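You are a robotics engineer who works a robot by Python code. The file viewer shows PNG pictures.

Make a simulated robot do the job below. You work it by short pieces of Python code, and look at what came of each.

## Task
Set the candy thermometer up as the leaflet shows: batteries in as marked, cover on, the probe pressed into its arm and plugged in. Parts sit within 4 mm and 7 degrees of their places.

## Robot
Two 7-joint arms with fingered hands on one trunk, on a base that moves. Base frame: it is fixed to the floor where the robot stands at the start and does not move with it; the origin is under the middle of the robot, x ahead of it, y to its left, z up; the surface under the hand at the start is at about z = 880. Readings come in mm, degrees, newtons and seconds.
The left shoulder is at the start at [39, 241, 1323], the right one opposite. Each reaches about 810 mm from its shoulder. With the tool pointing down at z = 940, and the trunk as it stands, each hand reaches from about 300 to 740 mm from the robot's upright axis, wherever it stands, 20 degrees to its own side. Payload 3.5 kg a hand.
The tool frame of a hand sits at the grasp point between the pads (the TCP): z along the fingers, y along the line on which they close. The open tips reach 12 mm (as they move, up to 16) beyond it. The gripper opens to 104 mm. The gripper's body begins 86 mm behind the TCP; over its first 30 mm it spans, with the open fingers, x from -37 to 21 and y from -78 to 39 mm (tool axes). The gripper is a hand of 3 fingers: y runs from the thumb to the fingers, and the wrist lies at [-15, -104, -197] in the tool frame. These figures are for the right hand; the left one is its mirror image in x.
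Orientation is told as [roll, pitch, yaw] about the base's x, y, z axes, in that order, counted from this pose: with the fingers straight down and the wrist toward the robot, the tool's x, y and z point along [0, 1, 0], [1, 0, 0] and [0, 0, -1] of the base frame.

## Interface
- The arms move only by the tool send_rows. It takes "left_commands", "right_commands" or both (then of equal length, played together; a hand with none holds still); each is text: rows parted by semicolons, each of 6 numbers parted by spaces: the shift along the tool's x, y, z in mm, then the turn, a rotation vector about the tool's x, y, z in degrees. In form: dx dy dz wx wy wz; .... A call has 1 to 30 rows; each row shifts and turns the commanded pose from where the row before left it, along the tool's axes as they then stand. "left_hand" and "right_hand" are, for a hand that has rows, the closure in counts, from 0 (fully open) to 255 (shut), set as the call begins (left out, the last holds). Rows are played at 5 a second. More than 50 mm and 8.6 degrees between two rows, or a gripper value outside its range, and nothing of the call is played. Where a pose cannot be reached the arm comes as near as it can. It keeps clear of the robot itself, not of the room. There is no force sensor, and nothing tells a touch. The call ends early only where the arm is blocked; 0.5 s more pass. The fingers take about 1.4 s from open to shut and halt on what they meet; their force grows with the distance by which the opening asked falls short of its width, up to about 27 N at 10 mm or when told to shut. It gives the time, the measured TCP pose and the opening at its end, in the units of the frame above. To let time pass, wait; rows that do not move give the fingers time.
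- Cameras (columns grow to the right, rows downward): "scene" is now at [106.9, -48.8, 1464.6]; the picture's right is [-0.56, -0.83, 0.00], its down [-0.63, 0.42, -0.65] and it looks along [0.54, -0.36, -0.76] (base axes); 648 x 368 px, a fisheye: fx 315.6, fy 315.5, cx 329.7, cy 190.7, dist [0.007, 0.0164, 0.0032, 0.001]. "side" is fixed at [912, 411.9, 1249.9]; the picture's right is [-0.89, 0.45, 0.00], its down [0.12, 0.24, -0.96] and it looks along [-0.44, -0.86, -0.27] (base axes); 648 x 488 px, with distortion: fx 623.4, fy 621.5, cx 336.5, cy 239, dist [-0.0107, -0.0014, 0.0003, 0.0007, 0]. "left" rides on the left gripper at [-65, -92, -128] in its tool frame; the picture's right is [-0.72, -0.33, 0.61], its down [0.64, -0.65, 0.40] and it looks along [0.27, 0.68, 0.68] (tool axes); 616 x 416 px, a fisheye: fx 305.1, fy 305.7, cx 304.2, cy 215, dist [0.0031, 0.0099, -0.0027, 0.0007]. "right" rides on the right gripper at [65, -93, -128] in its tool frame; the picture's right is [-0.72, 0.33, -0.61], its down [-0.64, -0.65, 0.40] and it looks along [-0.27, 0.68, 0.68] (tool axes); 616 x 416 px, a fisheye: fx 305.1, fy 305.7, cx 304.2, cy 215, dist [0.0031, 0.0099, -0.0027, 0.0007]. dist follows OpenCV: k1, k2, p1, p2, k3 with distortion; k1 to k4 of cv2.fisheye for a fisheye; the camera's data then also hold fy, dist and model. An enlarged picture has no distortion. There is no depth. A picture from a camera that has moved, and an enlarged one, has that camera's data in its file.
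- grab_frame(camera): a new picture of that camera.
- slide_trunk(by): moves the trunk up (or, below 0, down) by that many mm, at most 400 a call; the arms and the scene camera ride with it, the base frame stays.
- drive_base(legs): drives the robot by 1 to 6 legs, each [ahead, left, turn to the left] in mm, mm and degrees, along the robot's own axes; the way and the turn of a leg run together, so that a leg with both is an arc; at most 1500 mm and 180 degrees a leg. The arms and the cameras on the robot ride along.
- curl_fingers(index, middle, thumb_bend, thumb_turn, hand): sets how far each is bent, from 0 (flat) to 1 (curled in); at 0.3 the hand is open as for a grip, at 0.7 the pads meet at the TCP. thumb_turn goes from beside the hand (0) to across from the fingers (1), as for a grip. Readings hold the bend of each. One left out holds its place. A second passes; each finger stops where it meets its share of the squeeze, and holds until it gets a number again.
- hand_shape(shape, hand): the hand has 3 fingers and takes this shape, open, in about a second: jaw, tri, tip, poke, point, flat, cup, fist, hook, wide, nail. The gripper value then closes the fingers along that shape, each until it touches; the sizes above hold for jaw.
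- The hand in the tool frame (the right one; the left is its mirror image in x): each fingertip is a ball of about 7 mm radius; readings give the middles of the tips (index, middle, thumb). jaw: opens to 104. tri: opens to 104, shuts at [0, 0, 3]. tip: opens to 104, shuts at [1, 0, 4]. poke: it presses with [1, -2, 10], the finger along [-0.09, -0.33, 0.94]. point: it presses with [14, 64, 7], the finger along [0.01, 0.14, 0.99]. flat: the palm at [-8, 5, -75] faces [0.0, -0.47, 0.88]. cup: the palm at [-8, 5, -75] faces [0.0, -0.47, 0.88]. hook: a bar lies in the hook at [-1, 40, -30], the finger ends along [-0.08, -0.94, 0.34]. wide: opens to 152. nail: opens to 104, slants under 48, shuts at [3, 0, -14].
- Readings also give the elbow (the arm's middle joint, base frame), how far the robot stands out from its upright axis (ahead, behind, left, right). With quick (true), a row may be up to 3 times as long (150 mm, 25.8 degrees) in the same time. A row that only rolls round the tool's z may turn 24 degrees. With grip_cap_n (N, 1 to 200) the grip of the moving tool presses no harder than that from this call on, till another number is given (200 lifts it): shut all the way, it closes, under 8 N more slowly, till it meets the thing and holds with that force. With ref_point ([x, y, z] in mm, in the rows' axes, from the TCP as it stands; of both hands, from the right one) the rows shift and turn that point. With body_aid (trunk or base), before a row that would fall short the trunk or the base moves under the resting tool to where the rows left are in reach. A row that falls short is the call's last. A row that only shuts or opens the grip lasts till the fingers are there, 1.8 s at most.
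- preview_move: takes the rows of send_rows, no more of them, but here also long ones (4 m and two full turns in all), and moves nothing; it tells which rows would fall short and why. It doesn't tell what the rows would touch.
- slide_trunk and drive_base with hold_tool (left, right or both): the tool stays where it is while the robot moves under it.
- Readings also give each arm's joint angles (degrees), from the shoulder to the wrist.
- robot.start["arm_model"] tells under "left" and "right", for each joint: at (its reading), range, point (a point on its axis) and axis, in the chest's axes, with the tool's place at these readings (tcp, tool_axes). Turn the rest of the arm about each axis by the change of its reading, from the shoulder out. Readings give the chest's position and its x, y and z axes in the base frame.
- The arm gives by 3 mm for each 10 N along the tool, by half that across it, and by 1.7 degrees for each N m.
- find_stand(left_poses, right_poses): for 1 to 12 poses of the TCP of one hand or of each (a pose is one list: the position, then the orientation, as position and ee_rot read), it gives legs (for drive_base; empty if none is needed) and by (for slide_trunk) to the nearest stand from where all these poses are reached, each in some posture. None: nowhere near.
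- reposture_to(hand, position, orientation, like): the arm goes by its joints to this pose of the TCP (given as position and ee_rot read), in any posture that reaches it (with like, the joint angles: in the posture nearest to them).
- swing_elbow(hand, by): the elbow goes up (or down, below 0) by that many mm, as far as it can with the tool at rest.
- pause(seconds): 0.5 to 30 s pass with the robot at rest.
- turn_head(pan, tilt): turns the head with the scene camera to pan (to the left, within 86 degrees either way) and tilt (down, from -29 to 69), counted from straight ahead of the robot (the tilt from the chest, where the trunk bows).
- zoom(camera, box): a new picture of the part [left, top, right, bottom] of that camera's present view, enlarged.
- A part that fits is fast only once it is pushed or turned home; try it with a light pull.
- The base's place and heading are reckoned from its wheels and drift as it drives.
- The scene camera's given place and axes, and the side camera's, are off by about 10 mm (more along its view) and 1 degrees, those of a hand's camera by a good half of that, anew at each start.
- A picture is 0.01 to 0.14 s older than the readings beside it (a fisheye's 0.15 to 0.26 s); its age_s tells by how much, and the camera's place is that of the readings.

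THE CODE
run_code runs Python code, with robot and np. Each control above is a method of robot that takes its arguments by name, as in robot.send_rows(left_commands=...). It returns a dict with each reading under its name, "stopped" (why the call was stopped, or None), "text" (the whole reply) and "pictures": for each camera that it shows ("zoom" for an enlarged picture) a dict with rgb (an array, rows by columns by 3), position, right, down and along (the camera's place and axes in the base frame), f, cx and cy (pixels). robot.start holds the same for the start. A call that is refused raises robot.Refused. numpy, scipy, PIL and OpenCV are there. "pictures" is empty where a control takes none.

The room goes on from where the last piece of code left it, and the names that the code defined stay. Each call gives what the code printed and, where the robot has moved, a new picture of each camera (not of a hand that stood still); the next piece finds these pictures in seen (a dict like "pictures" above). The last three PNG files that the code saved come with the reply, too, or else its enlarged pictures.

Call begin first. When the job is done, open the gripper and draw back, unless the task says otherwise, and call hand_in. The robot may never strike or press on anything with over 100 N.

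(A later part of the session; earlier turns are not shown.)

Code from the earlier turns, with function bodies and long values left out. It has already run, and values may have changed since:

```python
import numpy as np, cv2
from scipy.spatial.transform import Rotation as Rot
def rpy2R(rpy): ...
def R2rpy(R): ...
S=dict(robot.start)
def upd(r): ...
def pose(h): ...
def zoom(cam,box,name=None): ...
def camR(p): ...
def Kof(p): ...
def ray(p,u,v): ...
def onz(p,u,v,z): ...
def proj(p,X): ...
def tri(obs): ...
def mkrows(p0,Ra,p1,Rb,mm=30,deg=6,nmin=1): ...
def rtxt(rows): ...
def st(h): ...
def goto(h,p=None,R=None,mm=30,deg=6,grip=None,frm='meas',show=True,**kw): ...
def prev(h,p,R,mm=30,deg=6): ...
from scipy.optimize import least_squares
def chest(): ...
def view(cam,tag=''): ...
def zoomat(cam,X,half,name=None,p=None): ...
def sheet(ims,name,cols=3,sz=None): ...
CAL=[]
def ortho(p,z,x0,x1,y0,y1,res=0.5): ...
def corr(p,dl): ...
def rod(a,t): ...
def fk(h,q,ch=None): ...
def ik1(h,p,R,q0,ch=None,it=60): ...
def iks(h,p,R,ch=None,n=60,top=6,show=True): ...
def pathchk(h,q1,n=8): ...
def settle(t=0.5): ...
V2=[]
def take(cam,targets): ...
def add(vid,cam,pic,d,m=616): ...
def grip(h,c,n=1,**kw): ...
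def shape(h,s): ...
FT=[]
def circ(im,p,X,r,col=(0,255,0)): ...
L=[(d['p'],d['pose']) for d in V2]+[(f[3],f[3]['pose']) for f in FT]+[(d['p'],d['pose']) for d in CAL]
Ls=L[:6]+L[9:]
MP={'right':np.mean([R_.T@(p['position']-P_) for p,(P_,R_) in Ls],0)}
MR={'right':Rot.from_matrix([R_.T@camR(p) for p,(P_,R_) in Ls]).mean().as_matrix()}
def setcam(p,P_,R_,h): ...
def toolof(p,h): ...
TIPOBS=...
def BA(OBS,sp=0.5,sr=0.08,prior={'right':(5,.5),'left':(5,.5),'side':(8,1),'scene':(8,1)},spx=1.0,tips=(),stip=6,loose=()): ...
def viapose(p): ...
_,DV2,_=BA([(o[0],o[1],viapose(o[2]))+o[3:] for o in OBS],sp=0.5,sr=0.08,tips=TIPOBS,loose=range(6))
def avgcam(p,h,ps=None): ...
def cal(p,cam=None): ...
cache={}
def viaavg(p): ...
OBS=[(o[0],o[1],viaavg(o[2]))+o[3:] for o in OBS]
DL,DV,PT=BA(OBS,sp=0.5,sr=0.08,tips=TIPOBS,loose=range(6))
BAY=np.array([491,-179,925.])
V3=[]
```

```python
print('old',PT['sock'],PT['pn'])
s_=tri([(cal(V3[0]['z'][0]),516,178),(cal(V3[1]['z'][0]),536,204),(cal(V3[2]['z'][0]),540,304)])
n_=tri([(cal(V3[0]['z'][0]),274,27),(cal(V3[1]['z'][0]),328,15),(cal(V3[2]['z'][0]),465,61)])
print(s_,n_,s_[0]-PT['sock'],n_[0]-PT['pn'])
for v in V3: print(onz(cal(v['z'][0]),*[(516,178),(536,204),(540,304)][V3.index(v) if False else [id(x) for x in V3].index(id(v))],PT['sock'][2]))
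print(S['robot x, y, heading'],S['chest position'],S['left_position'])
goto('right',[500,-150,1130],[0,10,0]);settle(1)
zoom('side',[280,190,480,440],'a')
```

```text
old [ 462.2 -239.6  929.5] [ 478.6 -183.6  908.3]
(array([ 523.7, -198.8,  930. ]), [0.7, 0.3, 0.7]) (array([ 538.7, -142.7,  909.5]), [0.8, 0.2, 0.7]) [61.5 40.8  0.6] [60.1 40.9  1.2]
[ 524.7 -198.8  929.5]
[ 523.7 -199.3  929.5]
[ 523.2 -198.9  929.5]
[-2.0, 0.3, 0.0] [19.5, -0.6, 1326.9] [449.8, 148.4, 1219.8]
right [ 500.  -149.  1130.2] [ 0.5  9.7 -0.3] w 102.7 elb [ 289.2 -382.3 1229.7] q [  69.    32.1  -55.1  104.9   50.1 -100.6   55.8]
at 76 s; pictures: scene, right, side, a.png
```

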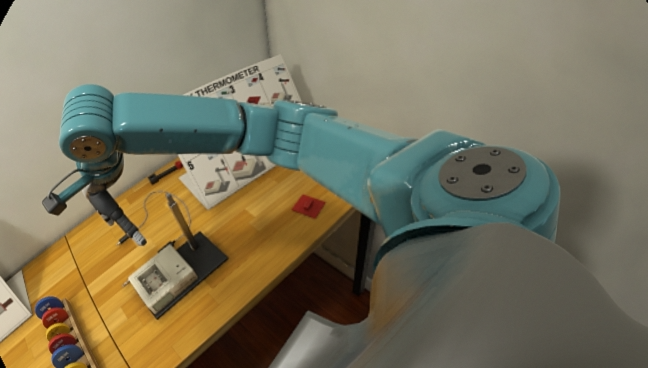

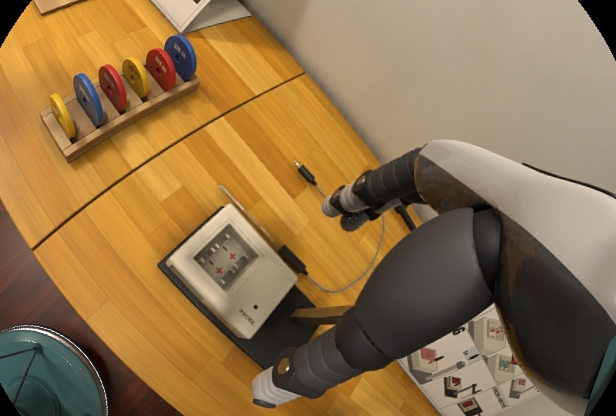

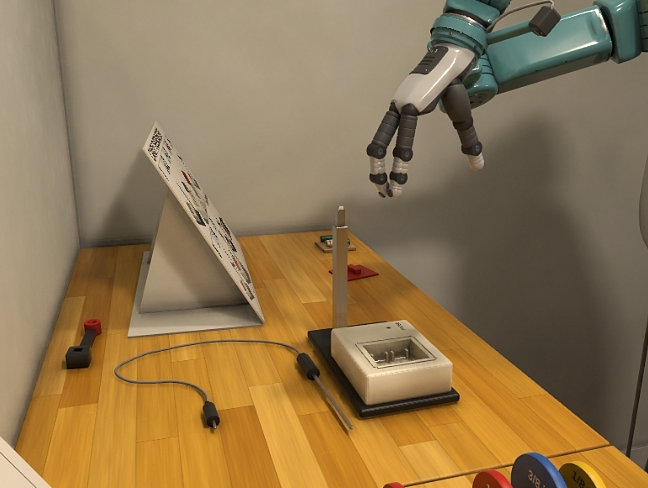

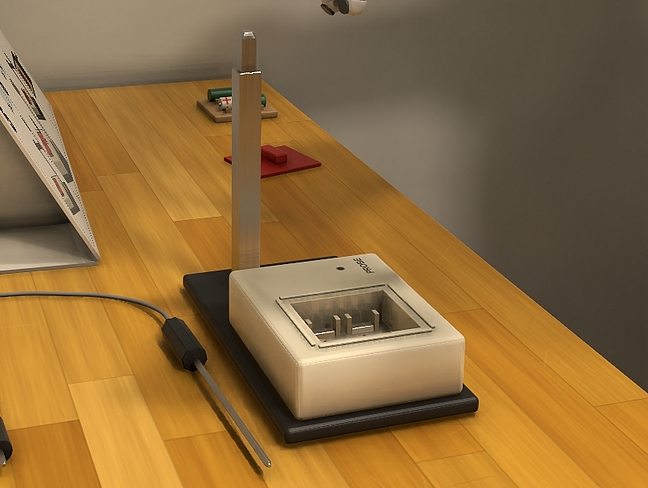

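```python
BAY=np.array([552,-138,920.]);SOCK=np.array([524,-199,930.])
V4=[]
for p,rpy in[([550,-140,1010],[0,0,-10]),([580,-150,1020],[0,30,-10]),([555,-125,1030],[0,15,30]),([550,-120,1030],[0,15,-45])]:
    goto('right',p,rpy);settle(1)
    V4.append(take('right',[(BAY,70),(SOCK,70)]))
sheet([v['z'][0] for v in V4],'a',2);sheet([v['z'][1] for v in V4],'b',2)
```

```text
right [ 550.9 -139.5 1010.2] [-0.1  0.1 -9.5] w 102.7 elb [ 275.3 -359.3 1176.5] q [ 58.5  27.7 -64.5  94.4  26.4 -84.   66.1]
right [ 579.2 -150.1 1018.9] [ -0.1  30.1 -10.3] w 102.7 elb [ 324.8 -268.7 1237.2] q [ 72.8  10.6 -57.5  45.   51.6 -89.2  37.3]
right [ 554.2 -124.4 1030.3] [ 0.3 15.3 30.1] w 102.7 elb [ 299.5 -335.3 1208.2] q [ 66.   22.8 -59.5  75.6  55.9 -79.6  13.2]
right [ 549.7 -121.7 1030.6] [  0.4  15.2 -45.3] w 102.7 elb [ 304.4 -291.2 1191.9] q [  63.1   13.5  -55.9   75.9   31.7 -105.1   88.1]
at 88 s; pictures: scene, right, side, a.png, b.png
```

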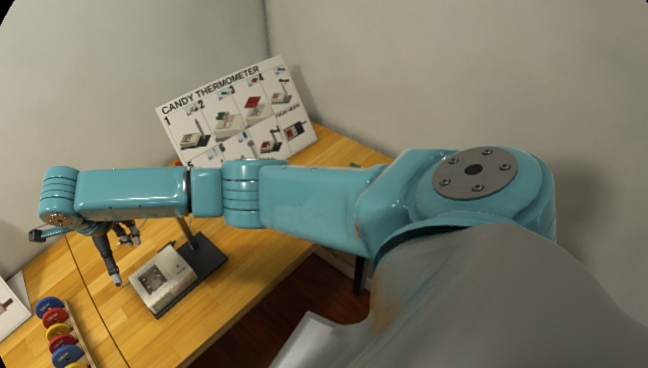

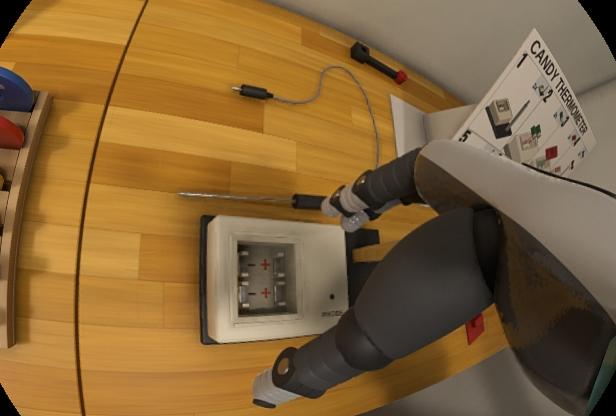

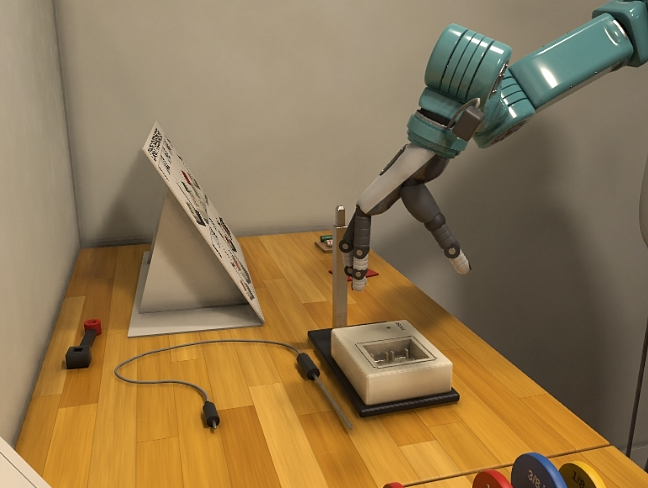

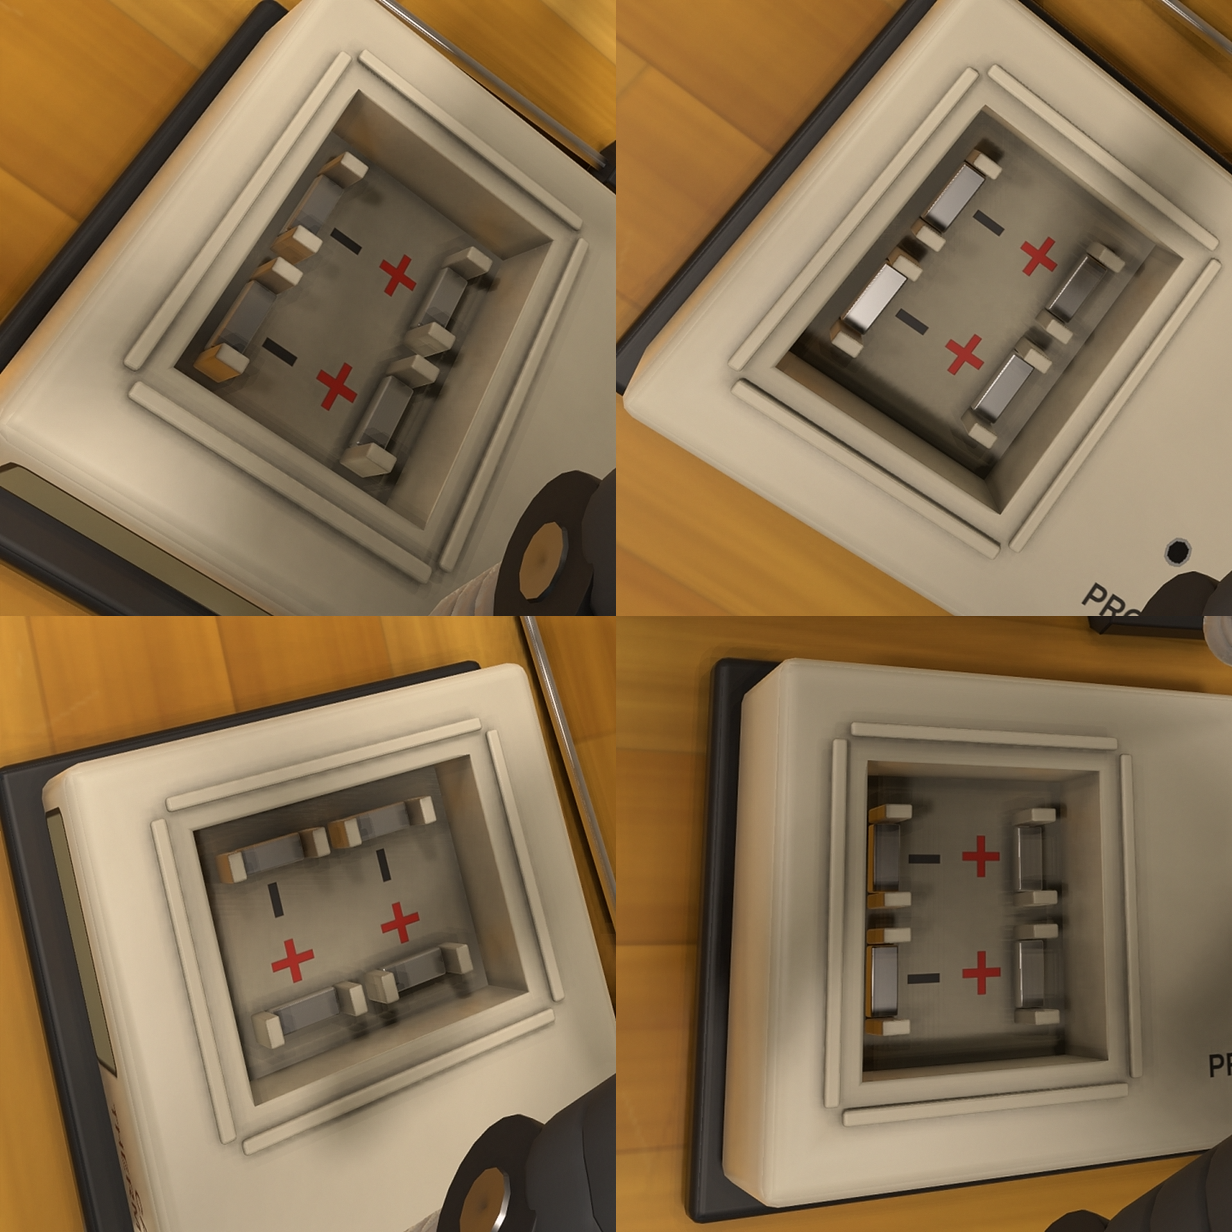

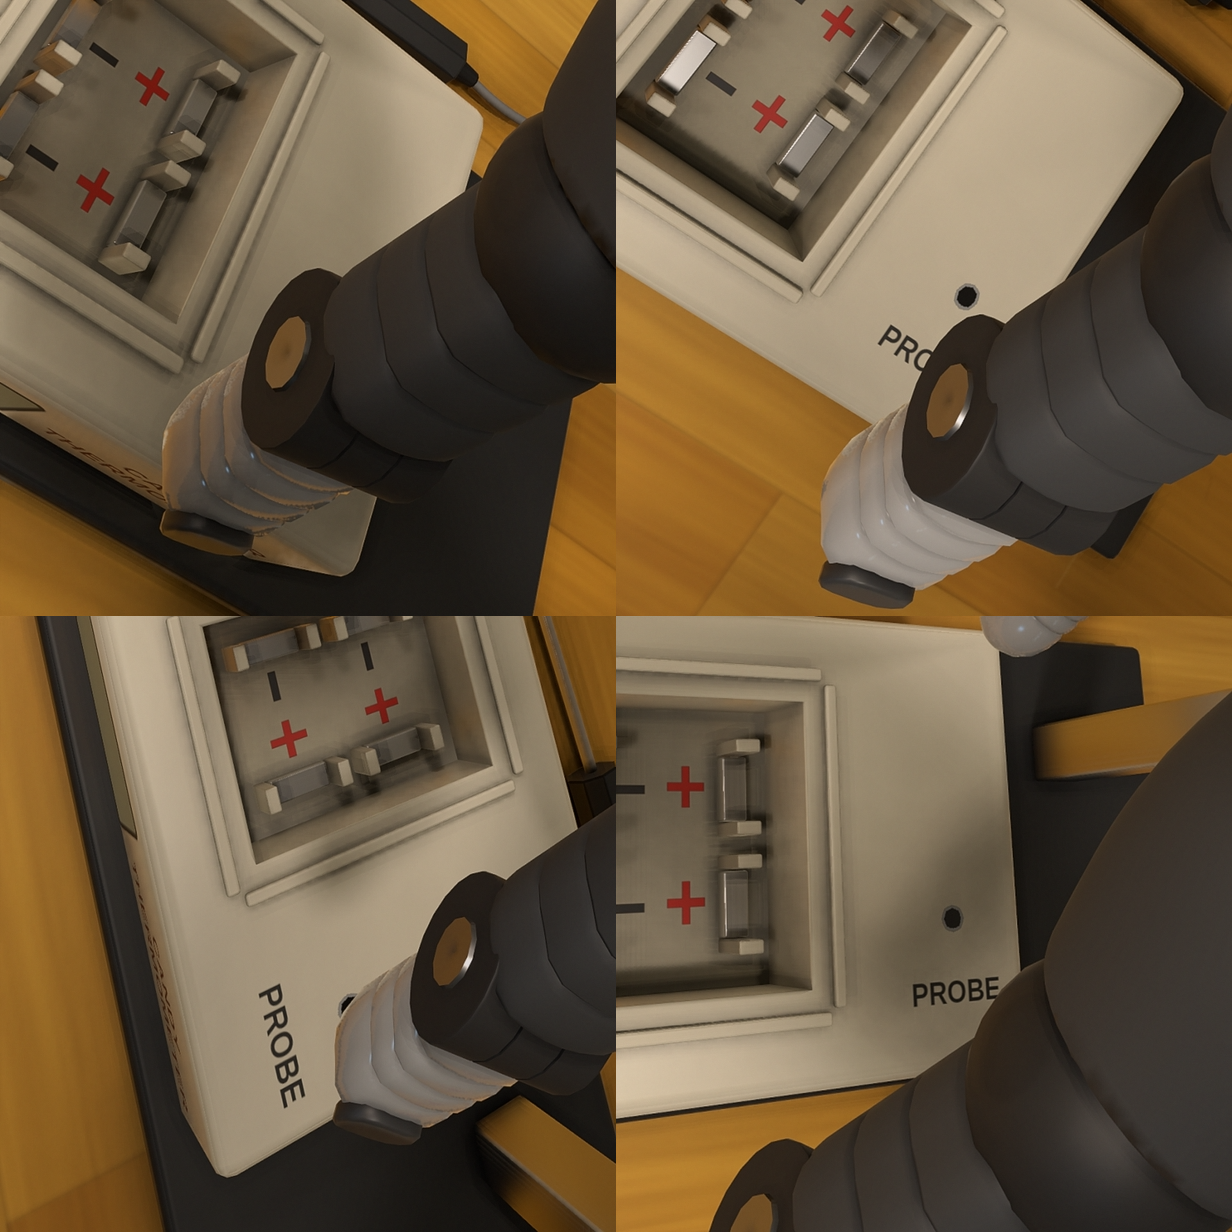

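```python
nm='pn pf mn mf A B C D m1 m2 m3 m4 p1 p2 p3 p4'.split()
raw=[[(336,386),(398,275),(280,352),(346,241),(175,367),(359,90),(552,241),(424,528),(233,357),(286,270),(307,238),(353,165),(377,455),(424,366),(440,335),(479,259)],
[(965,354),(1038,256),(912,321),(988,223),(776,366),(986,105),(1184,258),(1001,514),(847,344),(907,269),(931,239),(988,167),(982,434),(1037,360),(1059,331),(1111,260)],
[(292,960),(400,922),(276,900),(383,865),(192,830),(469,755),(527,993),(255,1105),(237,867),(321,842),(352,832),(427,810),(275,1033),(358,1002),(390,989),(464,961)],
[(981,973),(981,856),(923,978),(924,859),(863,1081),(868,761),(1099,771),(1108,1060),(897,1027),(898,935),(899,899),(899,811),(1047,1017),(1046,931),(1045,897),(1044,815)]]
for i in range(4): add(20+i,'right',avgcam(V4[i]['z'][0],'right'),{'n'+n:uv for n,uv in zip(nm,raw[i])})
add(21,'right',avgcam(V4[1]['z'][0],'right'),dict(nsock=(1178,551)));add(23,'right',avgcam(V4[3]['z'][1],'right'),dict(nsock=(952,918)))
for i,(a,b) in enumerate([((516,178),(274,27)),((536,204),(328,15)),((540,304),(465,61))]): add(30+i,'right',avgcam(V3[i]['z'][0],'right'),dict(nsock=a,npn=b))
add(32,'right',avgcam(V3[2]['z'][0],'right'),dict(npf=(1785,41)))
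DL,DV,PT=BA(OBS,sp=0.5,sr=0.08,tips=TIPOBS,loose=range(6))
for k in DV:
    if k>=10:print(k,np.round(DV[k],2).tolist())
O_=np.mean([PT['n'+k] for k in 'ABCD'],0)
ex=(PT['nB']-PT['nA']+PT['nC']-PT['nD']);ey=(PT['nA']-PT['nD']+PT['nB']-PT['nC'])
print(O_,np.degrees(np.arctan2(ex[1],ex[0])),np.degrees(np.arctan2(-ey[0],ey[1])))
PSI=(np.degrees(np.arctan2(ex[1],ex[0]))+np.degrees(np.arctan2(-ey[0],ey[1])))/2
def Rz(a): return Rot.from_euler('z',a,degrees=True).as_matrix()
for k in PT:
    if k[0]=='n':print(k,PT[k],Rz(PSI).T@(PT[k]-O_))
    else: print(k,PT[k])
```

```text
cost 87.6 rms 0.63 tips [-10.  -0.  -3.   0.   1.  -1.  -5.   4.   3. -10.   4.  -1.]
right [-6.51, -2.04, 10.7, -0.09, -0.36, -0.38] +- [0.59, 0.61, 1.04, 0.16, 0.16, 0.21]
10 [0.15, 0.18, 0.1, -0.06, 0.01, 0.0]
11 [-0.33, 0.05, -0.37, 0.01, -0.03, 0.03]
12 [0.19, 0.12, -0.19, -0.04, 0.02, -0.01]
13 [-0.14, -0.03, 0.4, 0.03, -0.0, 0.0]
14 [0.18, -0.34, 0.14, 0.05, 0.02, -0.01]
20 [0.39, -0.26, -0.28, 0.0, 0.04, -0.0]
21 [-0.07, 0.04, -0.05, -0.01, 0.0, 0.03]
22 [0.35, 0.3, 0.47, -0.01, 0.03, -0.01]
23 [-0.13, 0.09, -0.0, 0.01, -0.02, -0.03]
30 [-0.2, 0.62, -0.11, -0.06, -0.03, -0.02]
31 [-0.18, -0.19, 0.04, 0.02, -0.02, 0.01]
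32 [0.09, -0.17, -0.11, 0.02, 0.01, -0.0]
[ 551.8 -138.4  928.3] -9.38962591627193 -8.890430529875648
B [ 526.7 -159.   927.7]
D [ 456.3 -200.7  928.5]
J1 [ 373.3 -625.1  879.9]
J2 [ 326.7 -641.3  881.1]
K1 [ 710.8 -179.7  882.1]
K2 [ 700.6 -220.5  881.1]
K3 [ 662.8 -215.4  881.9]
K4 [ 836.  -162.6  884.4]
b1 [ 366.5 -678.6  900.9]
b2 [ 325.5 -709.2  900.8]
c1 [ 428.6 -557.1  883.7]
c2 [ 360.7 -563.1  883.6]
c3 [ 354.9 -502.9  882.2]
c4 [ 423.5 -496.7  882.3]
mf [ 505.2 -174.9  908.6]
mn [ 480.  -170.4  908.3]
nA [ 525.2 -106.9  928.6] [-31.3  26.9   0.3]
nB [ 586.7 -116.8  928.3] [31.  26.9 -0. ]
nC [ 578.4 -170.3  927.3] [ 31.4 -27.2  -1. ]
nD [ 516.8 -159.8  929.1] [-31.1 -26.7   0.7]
nm1 [ 532.5 -117.8  919.9] [-22.2  17.3  -8.5]
nm2 [ 550.6 -120.7  919.7] [-3.9 17.3 -8.6]
nm3 [ 557.9 -121.9  919.7] [ 3.4 17.3 -8.6]
nm4 [ 576.1 -124.9  919.1] [21.9 17.2 -9.3]
nmf [ 565.5 -133.1  908.4] [ 12.7   7.4 -20. ]
nmn [ 540.2 -129.2  908. ] [-12.9   7.2 -20.3]
np1 [ 527.3 -151.6  918.9] [-22.1 -16.9  -9.4]
np2 [ 545.4 -154.6  919.3] [ -3.7 -17.   -9.1]
np3 [ 552.7 -155.9  918.9] [  3.7 -17.1  -9.5]
np4 [ 570.8 -158.9  919. ] [ 22.  -17.1  -9.4]
npf [ 564.1 -146.7  908.3] [ 13.5  -6.2 -20.1]
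npn [ 538.6 -142.6  908.3] [-12.3  -6.2 -20. ]
nsock [ 523.8 -199.   929.2] [-18.  -64.3   0.8]
pf [ 503.6 -188.4  908.2]
plugtip [ 762.6 -142.4  889.8]
pn [ 478.3 -183.8  907.8]
ptip [640.8 -76.6 888. ]
sock [ 462.2 -240.   929.1]
at 88 s; pictures: none, as the robot has not moved
```

```python
O_=np.array([551.8,-138.4,928.4]);PSI=-9.2
def dev(x,y,z): return O_+Rz(PSI)@np.array([x,y,z],float)
def poly(im,p,X,col=(0,255,0),closed=False):
    pts=proj(p,X);cv2.polylines(im,[np.round(np.clip(pts,-3000,3000)*8).astype(np.int32)],closed,col,1,cv2.LINE_AA,3)
def cyl(im,p,a,b,r,col=(0,255,0)):
    a=np.array(a,float);b=np.array(b,float);u=(b-a)/np.linalg.norm(b-a);w=np.array(p['position'])-a;w-=u*(w@u);d=np.linalg.norm(w);w/=d;t=np.cross(u,w)
    an=np.linspace(0,2*np.pi,48)
    for e in(a,b): poly(im,p,e+r*(np.outer(np.cos(an),t)+np.outer(np.sin(an),w)),col)
    s=r/d;c=np.sqrt(1-s*s)
    for sg in(1,-1): o=r*(sg*c*t+s*w);poly(im,p,np.linspace(a+o,b+o,8),col)
def cv_(p,vid): return corr(avgcam(p,'right'),DL['right']+DV[vid])
def dirv(a): return np.array([np.cos(np.radians(a)),np.sin(np.radians(a)),0])
# silhouette edge points -> fit axis
def cylfit(obs,c0,u0,r0,fixr=False,horiz=False):
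    # obs: (pic,u,v) points on silhouette edges
    c0=np.array(c0,float);u0=np.array(u0,float);u0/=np.linalg.norm(u0)
    e1=np.cross(u0,[0,0,1.]) if abs(u0[2])<0.9 else np.cross(u0,[1,0,0.]);e1/=np.linalg.norm(e1);e2=np.cross(u0,e1)
    rays=[ray(*o) for o in obs]
    def un(x):
        u=u0+x[2]*e1+(0 if horiz else x[3])*e2;return c0+x[0]*e1+x[1]*e2,u/np.linalg.norm(u),r0 if fixr else r0+x[4]
    def f(x):
        c,u,r=un(x);res=[]
        for o,d in rays:
            n=np.cross(d,u);n/=np.linalg.norm(n);res.append(abs((o-c)@n)-r)
        return np.r_[res,x[:2]*0.01,x[2:4]*0.3,x[4]*0.01]
    s=least_squares(f,np.zeros(5));return un(s.x)+(np.round(s.fun[:-5],2),)
out=[]
B1=(np.array([349.,-675.5,893.6]),-10);B2=(np.array([343.,-712,893.6]),-10)
for i in(0,1,2,4):
    z=V2[i]['z'][0];p=cv_(z,10+i);im=z['rgb'].copy()
    for c,a in(B1,B2): cyl(im,p,c-24.5*dirv(a),c+24.5*dirv(a),7.2)
    out.append(im)
sheet(out,'a',2)
```

```text
at 88 s; pictures: a.png
```

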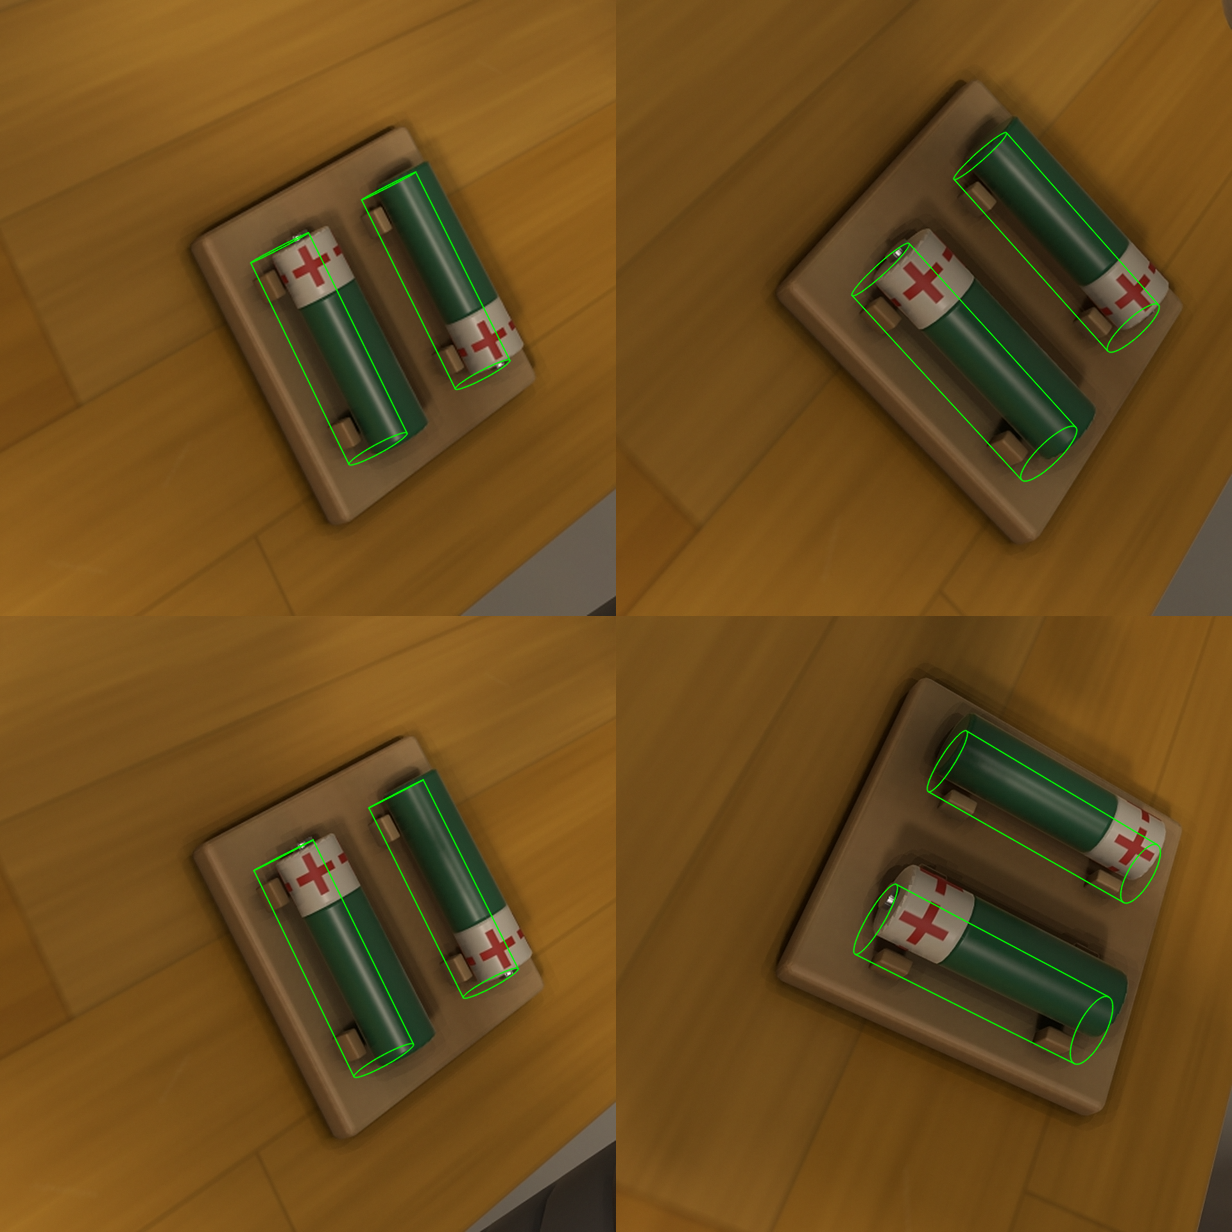

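```python
def greenblobs(im,minA=1500):
    f=im.astype(float);m=((f[...,1]>f[...,0]*1.12+1)).astype(np.uint8)
    m=cv2.morphologyEx(m,cv2.MORPH_CLOSE,np.ones((5,5),np.uint8));m=cv2.morphologyEx(m,cv2.MORPH_OPEN,np.ones((3,3),np.uint8))
    cs,_=cv2.findContours(m,cv2.RETR_EXTERNAL,cv2.CHAIN_APPROX_NONE)
    return [c[:,0].astype(float) for c in cs if cv2.contourArea(c)>minA]
def sidepts(c,n=5):
    m=c.mean(0);u=np.linalg.svd(c-m,full_matrices=False)[2][0];s=(c-m)@u;t=(c-m)@[-u[1],u[0]];out=[]
    for sg in(1,-1):
        k=(np.abs(s)<0.5*np.abs(s).max())&(t*sg>0);a,b=np.polyfit(s[k],t[k],1)
        for ss in np.linspace(-.5,.5,n)*np.abs(s).max(): out.append(m+ss*u+(a*ss+b+0.5*sg)*np.array([-u[1],u[0]]))
    return out
ob=[[],[]]
for i in(0,1,2,4):
    z=V2[i]['z'][0];p=cv_(z,10+i);bl=sorted(greenblobs(z['rgb']),key=lambda c:-c[:,1].mean())
    for j in(0,1): ob[j]+=[(p,*uv) for uv in sidepts(bl[j],2)]
F=[cylfit(ob[j],(B1,B2)[j][0],dirv(-10),7.2,horiz=True) for j in(0,1)]
for f in F:print(f[0],np.degrees(np.arctan2(f[1][1],f[1][0])),f[2],f[3].tolist())
print(tri([(cv_(V2[i]['z'][0],10+i),*uv) for i,uv in[(0,(297,238)),(1,(282,253)),(2,(303,229)),(4,(275,283))]]))
print(tri([(cv_(V2[i]['z'][0],10+i),*uv) for i,uv in[(0,(499,365)),(2,(507,357)),(3,(421,544))]]))
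out=[]
for i in(0,1,3,4):
    z=V2[i]['z'][0];p=cv_(z,10+i);im=z['rgb'].copy()
    for c,u,r_,_ in F: cyl(im,p,c-24*u,c+24*u,r_)
    out.append(im)
sheet(out,'a',2)
```

```text
[ 348.2 -680.   896.3] -9.49622847712712 6.719924794632496 [0.1, -0.06, 0.05, -0.1, 0.06, -0.07, 0.09, -0.07, 0.08, -0.09, 0.13, -0.06, 0.07, -0.09, 0.05, -0.09]
[ 342.4 -715.5  896.5] -8.569399901022054 6.590594272020706 [0.12, 0.01, -0.02, -0.06, 0.08, 0.05, 0.01, -0.04, -0.18, -0.09, 0.05, 0.02, 0.03, 0.0, 0.0, 0.05]
(array([ 372.5, -682.8,  897.1]), [0.2, 0.2, 0.2, 0.2])
(array([ 318.5, -710.7,  897. ]), [0.1, 0.1, 0.0])
at 88 s; pictures: a.png
```

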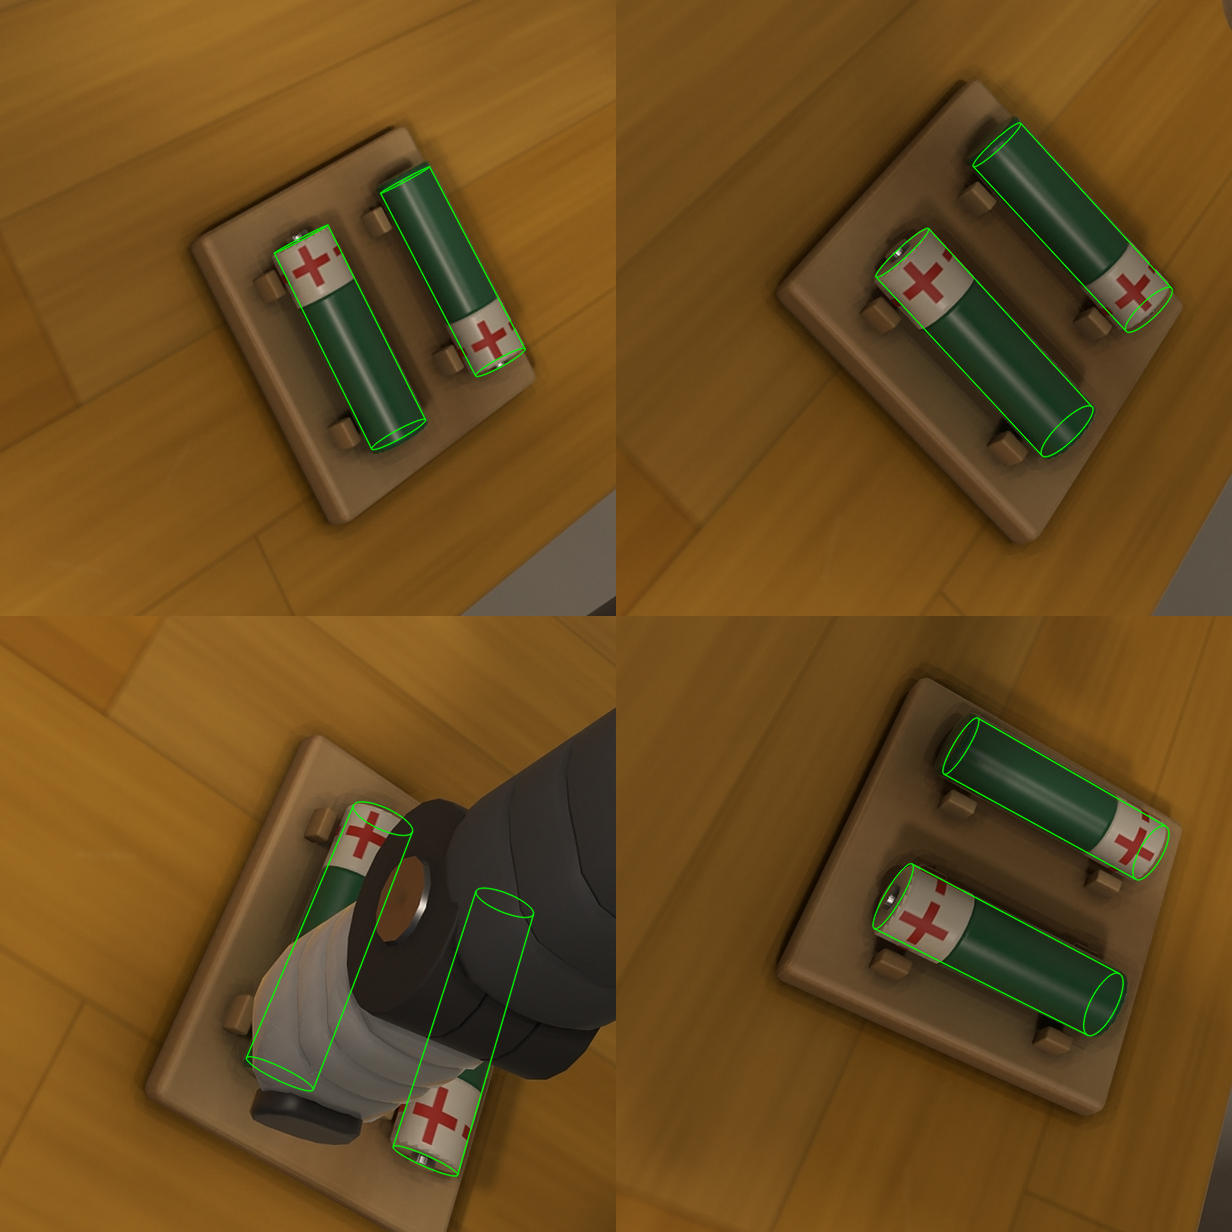

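```python
B1=np.array([348.3,-679.3,896.6]);B2=np.array([343.0,-715.0,896.6]);BY=-9.0
goto('right',[500,-130,1150],[0,0,-30],mm=40)
goto('right',[400,-450,1150],[0,0,-70],mm=40)
shape('right','tri');grip('right',207)
goto('right',[B2[0],B2[1]+40,1020],[0,0,-99],mm=40)
goto('right',[B2[0],B2[1],935],[0,0,-99],mm=20);settle()
print(S['right_fingertips'])
def shot(cam,X,half):
    z=zoomat(cam,X,half);return cal(z) if z is not None else None
def est(h):
    p=robot.grab_frame(camera=h)['pictures'][h];return avgcam(p,h,pose(h))['tool']
z=shot('right',B2,70);im=z['rgb'].copy()
for c in(B1,B2):cyl(im,z,c-24.2*dirv(BY),c+24.2*dirv(BY),7)
print(z['tool'][0],R2rpy(z['tool'][1]))
zs=zoomat('side',B2+[0,0,15],40)
sheet([im,zs],'a',2)
```

```text
right [ 499.6 -128.7 1148.4] [ -0.3  -0.3 -30.1] w 102.7 elb [ 319.1 -343.7 1266.1] q [  78.5   25.1  -69.1  106.5   42.  -114.7   93.1]
right [ 400.7 -451.5 1150.2] [  0.2   0.2 -70. ] w 102.7 elb [ 129.5 -529.7 1331.5] q [  95.4   77.9  -89.   121.1   57.3 -105.7  107.5]
right [ 342.5 -675.5 1019.2] [  0.    0.3 -99.3] w 18.5 elb [  82.1 -540.7 1308.2] q [ 78.3  87.  -94.6  86.8  53.4 -80.  108.8]
right [ 341.3 -713.8  937.4] [ -0.2  -0.5 -98.7] w 18.5 elb [ 119.9 -528.  1286.7] q [  71.6   77.9 -103.9   68.    56.3  -61.9  109.4]
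[[8.7, 17.2, 3.9], [-9.6, 16.5, 3.7], [-0.6, -18.6, 2.8]]
[ 340.8 -715.   938.2] [ -0.1  -0.7 -98.6]
at 99 s; pictures: scene, right, side, a.png
```

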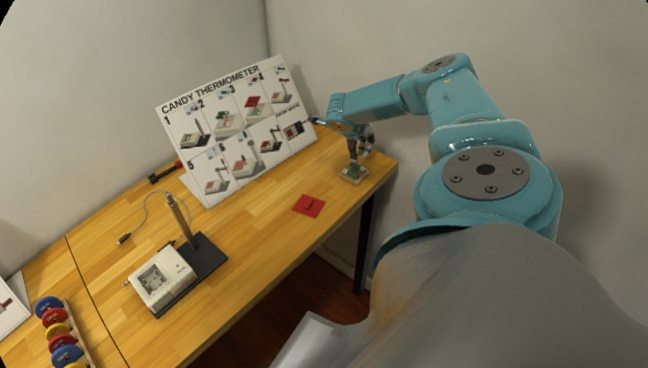

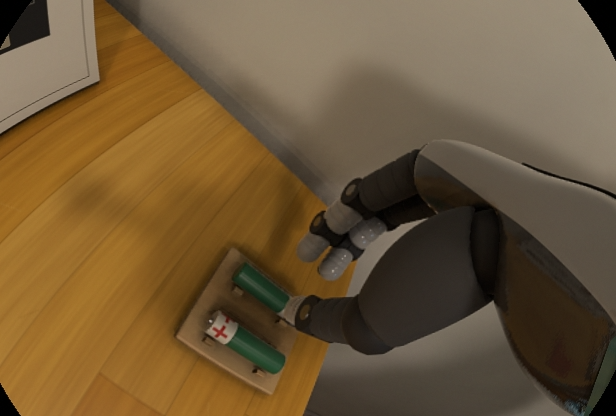

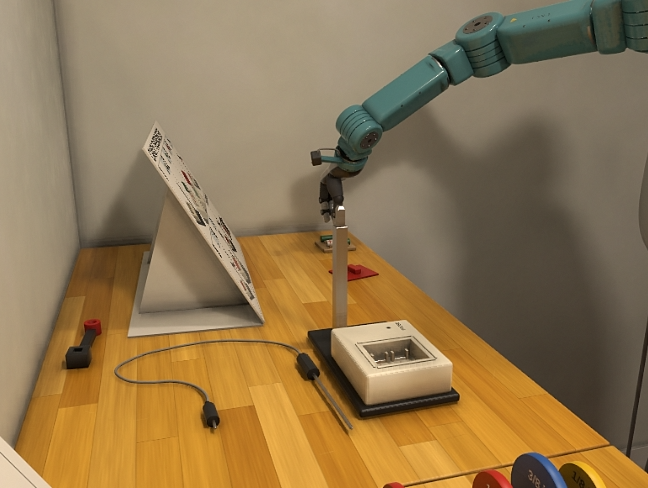

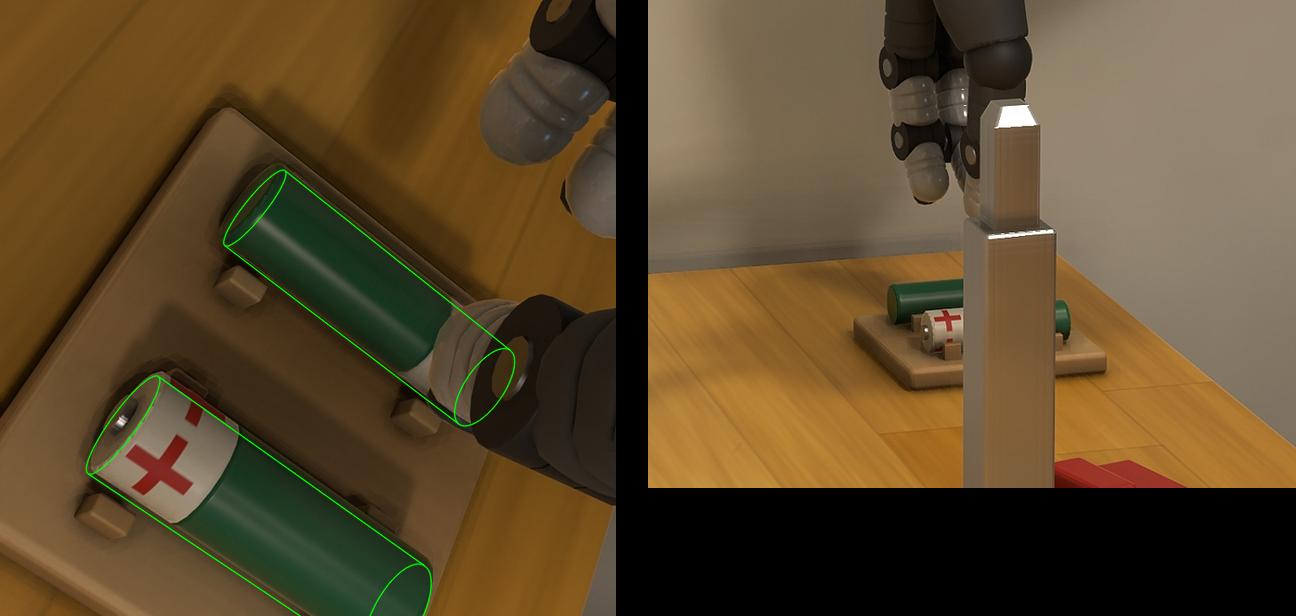

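```python
def fine(h,p,R=None,mm=8,deg=3,grip=None,**kw):
    p0,Ra=est(h) if h in MP else pose(h)
    if R is None:R=Ra
    R=np.array(R,float);R=rpy2R(R) if R.shape==(3,) else R
    rows=mkrows(p0,Ra,p,R,mm,deg)
    for i in range(0,len(rows),30):
        a={h+'_commands':rtxt(rows[i:i+30])}
        if grip is not None:a[h+'_hand']=int(grip)
        r=upd(robot.send_rows(**a,**kw))
        if r.get('stopped'):break
    settle();e=est(h) if h in MP else pose(h);print('fine',h,e[0],R2rpy(e[1]),'err',e[0]-p,'w',S[h+'_gripper_width']);return r
def rel(h,d,mm=8,rot=None,show=True,**kw):
    R_=pose(h)[1];Rb=R_ if rot is None else Rot.from_rotvec(rot,degrees=True).as_matrix()@R_
    rows=mkrows(np.zeros(3),R_,d,Rb,mm,3)
    for i in range(0,len(rows),30):
        r=upd(robot.send_rows(**{h+'_commands':rtxt(rows[i:i+30])},**kw))
        if r.get('stopped'):break
    if show:settle();e=est(h) if h in MP else pose(h);print('rel',h,e[0],R2rpy(e[1]),'w',S[h+'_gripper_width'])
    return r
fine('right',[343,-715.7,915],[0,0,-99])
fine('right',[343,-715.7,902],[0,0,-99],mm=5)
print(S['right_fingertips'])
z=shot('right',B2,70);im=z['rgb'].copy()
for c in(B1,B2):cyl(im,z,c-24.2*dirv(BY),c+24.2*dirv(BY),7)
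sheet([im,zoomat('scene',B2,27)],'a',2)
```

```text
fine right [ 341.7 -715.2  914. ] [ -0.1   0.2 -99.2] err [-1.3  0.5 -1. ] w 18.5
fine right [ 343.7 -717.3  901.8] [ -0.1   0.2 -99.1] err [ 0.7 -1.6 -0.2] w 18.5
[[8.7, 17.2, 3.9], [-9.6, 16.5, 3.7], [-0.6, -18.6, 2.8]]
at 102 s; pictures: scene, right, side, a.png
```

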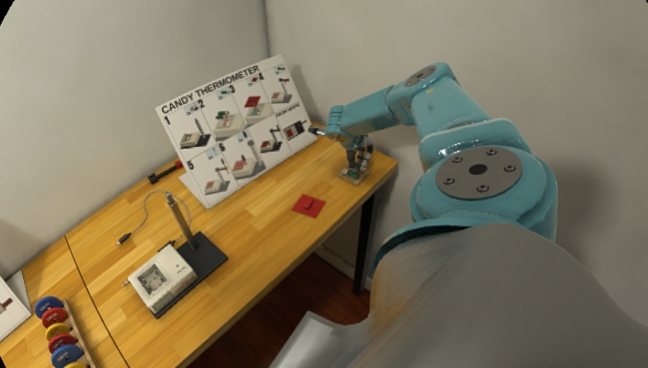

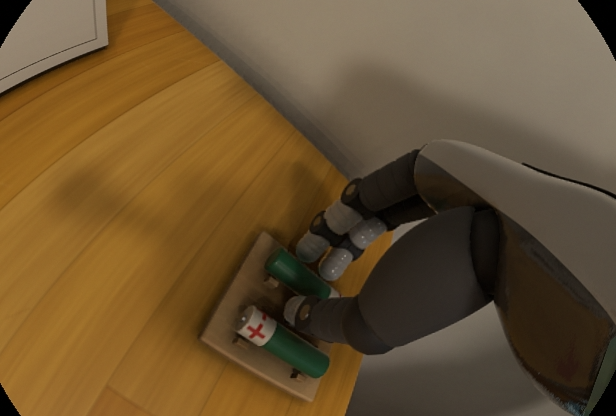

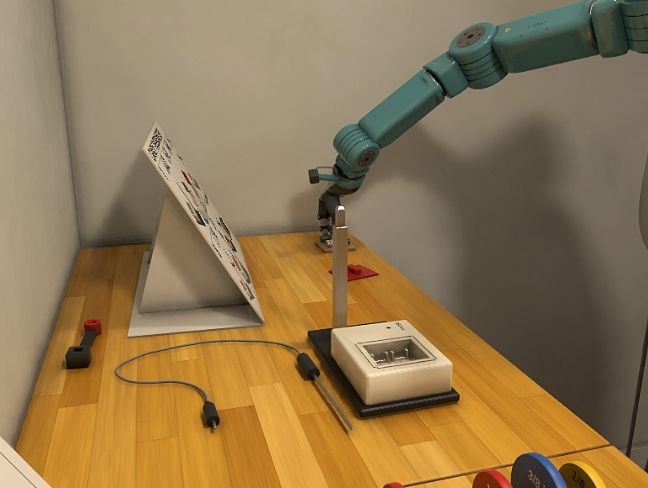

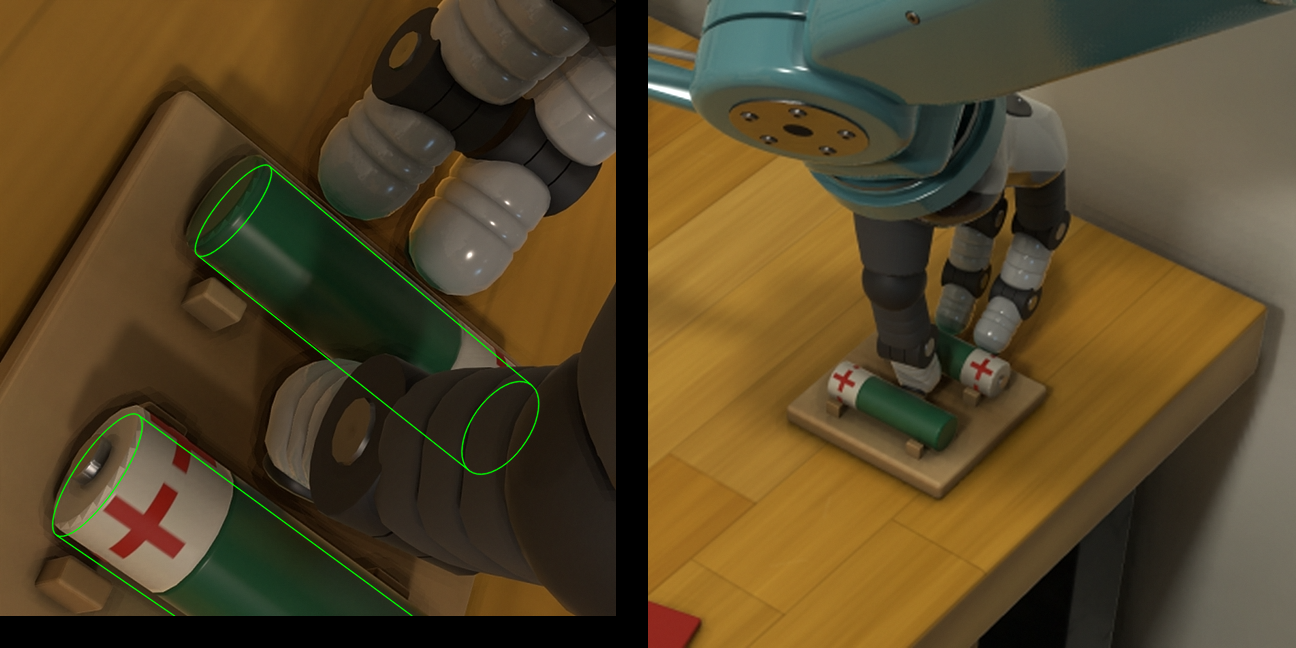

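```python
grip('right',255,n=3,grip_cap_n=10);print(S['right_gripper_width'],S['right_fingertips'])
rel('right',[0,0,40],mm=6)
print(S['right_gripper_width'],S['right_fingertips'])
P_,R_=pose('right')
z=shot('right',P_,70);im=z['rgb'].copy();P_,R_=z['tool']
ft=np.array(S['right_fingertips']);c=np.array([0,(ft[:2,1].mean()+ft[2,1])/2,5.4])
cyl(im,z,P_+R_@(c-[24.2,0,0]),P_+R_@(c+[24.2,0,0]),7)
sheet([im,zoomat('scene',P_,27),zoomat('side',P_,40)],'a',3)
```

```text
9.4 [[9.0, 12.7, 4.1], [-8.1, 12.0, 4.2], [-0.4, -12.4, 3.0]]
rel right [ 344.  -717.1  942.3] [ -0.    0.2 -99.2] w 8.8
8.8 [[9.0, 12.7, 4.1], [-9.0, 11.1, 3.4], [-0.4, -12.4, 3.0]]
at 105 s; pictures: scene, right, side, a.png
```

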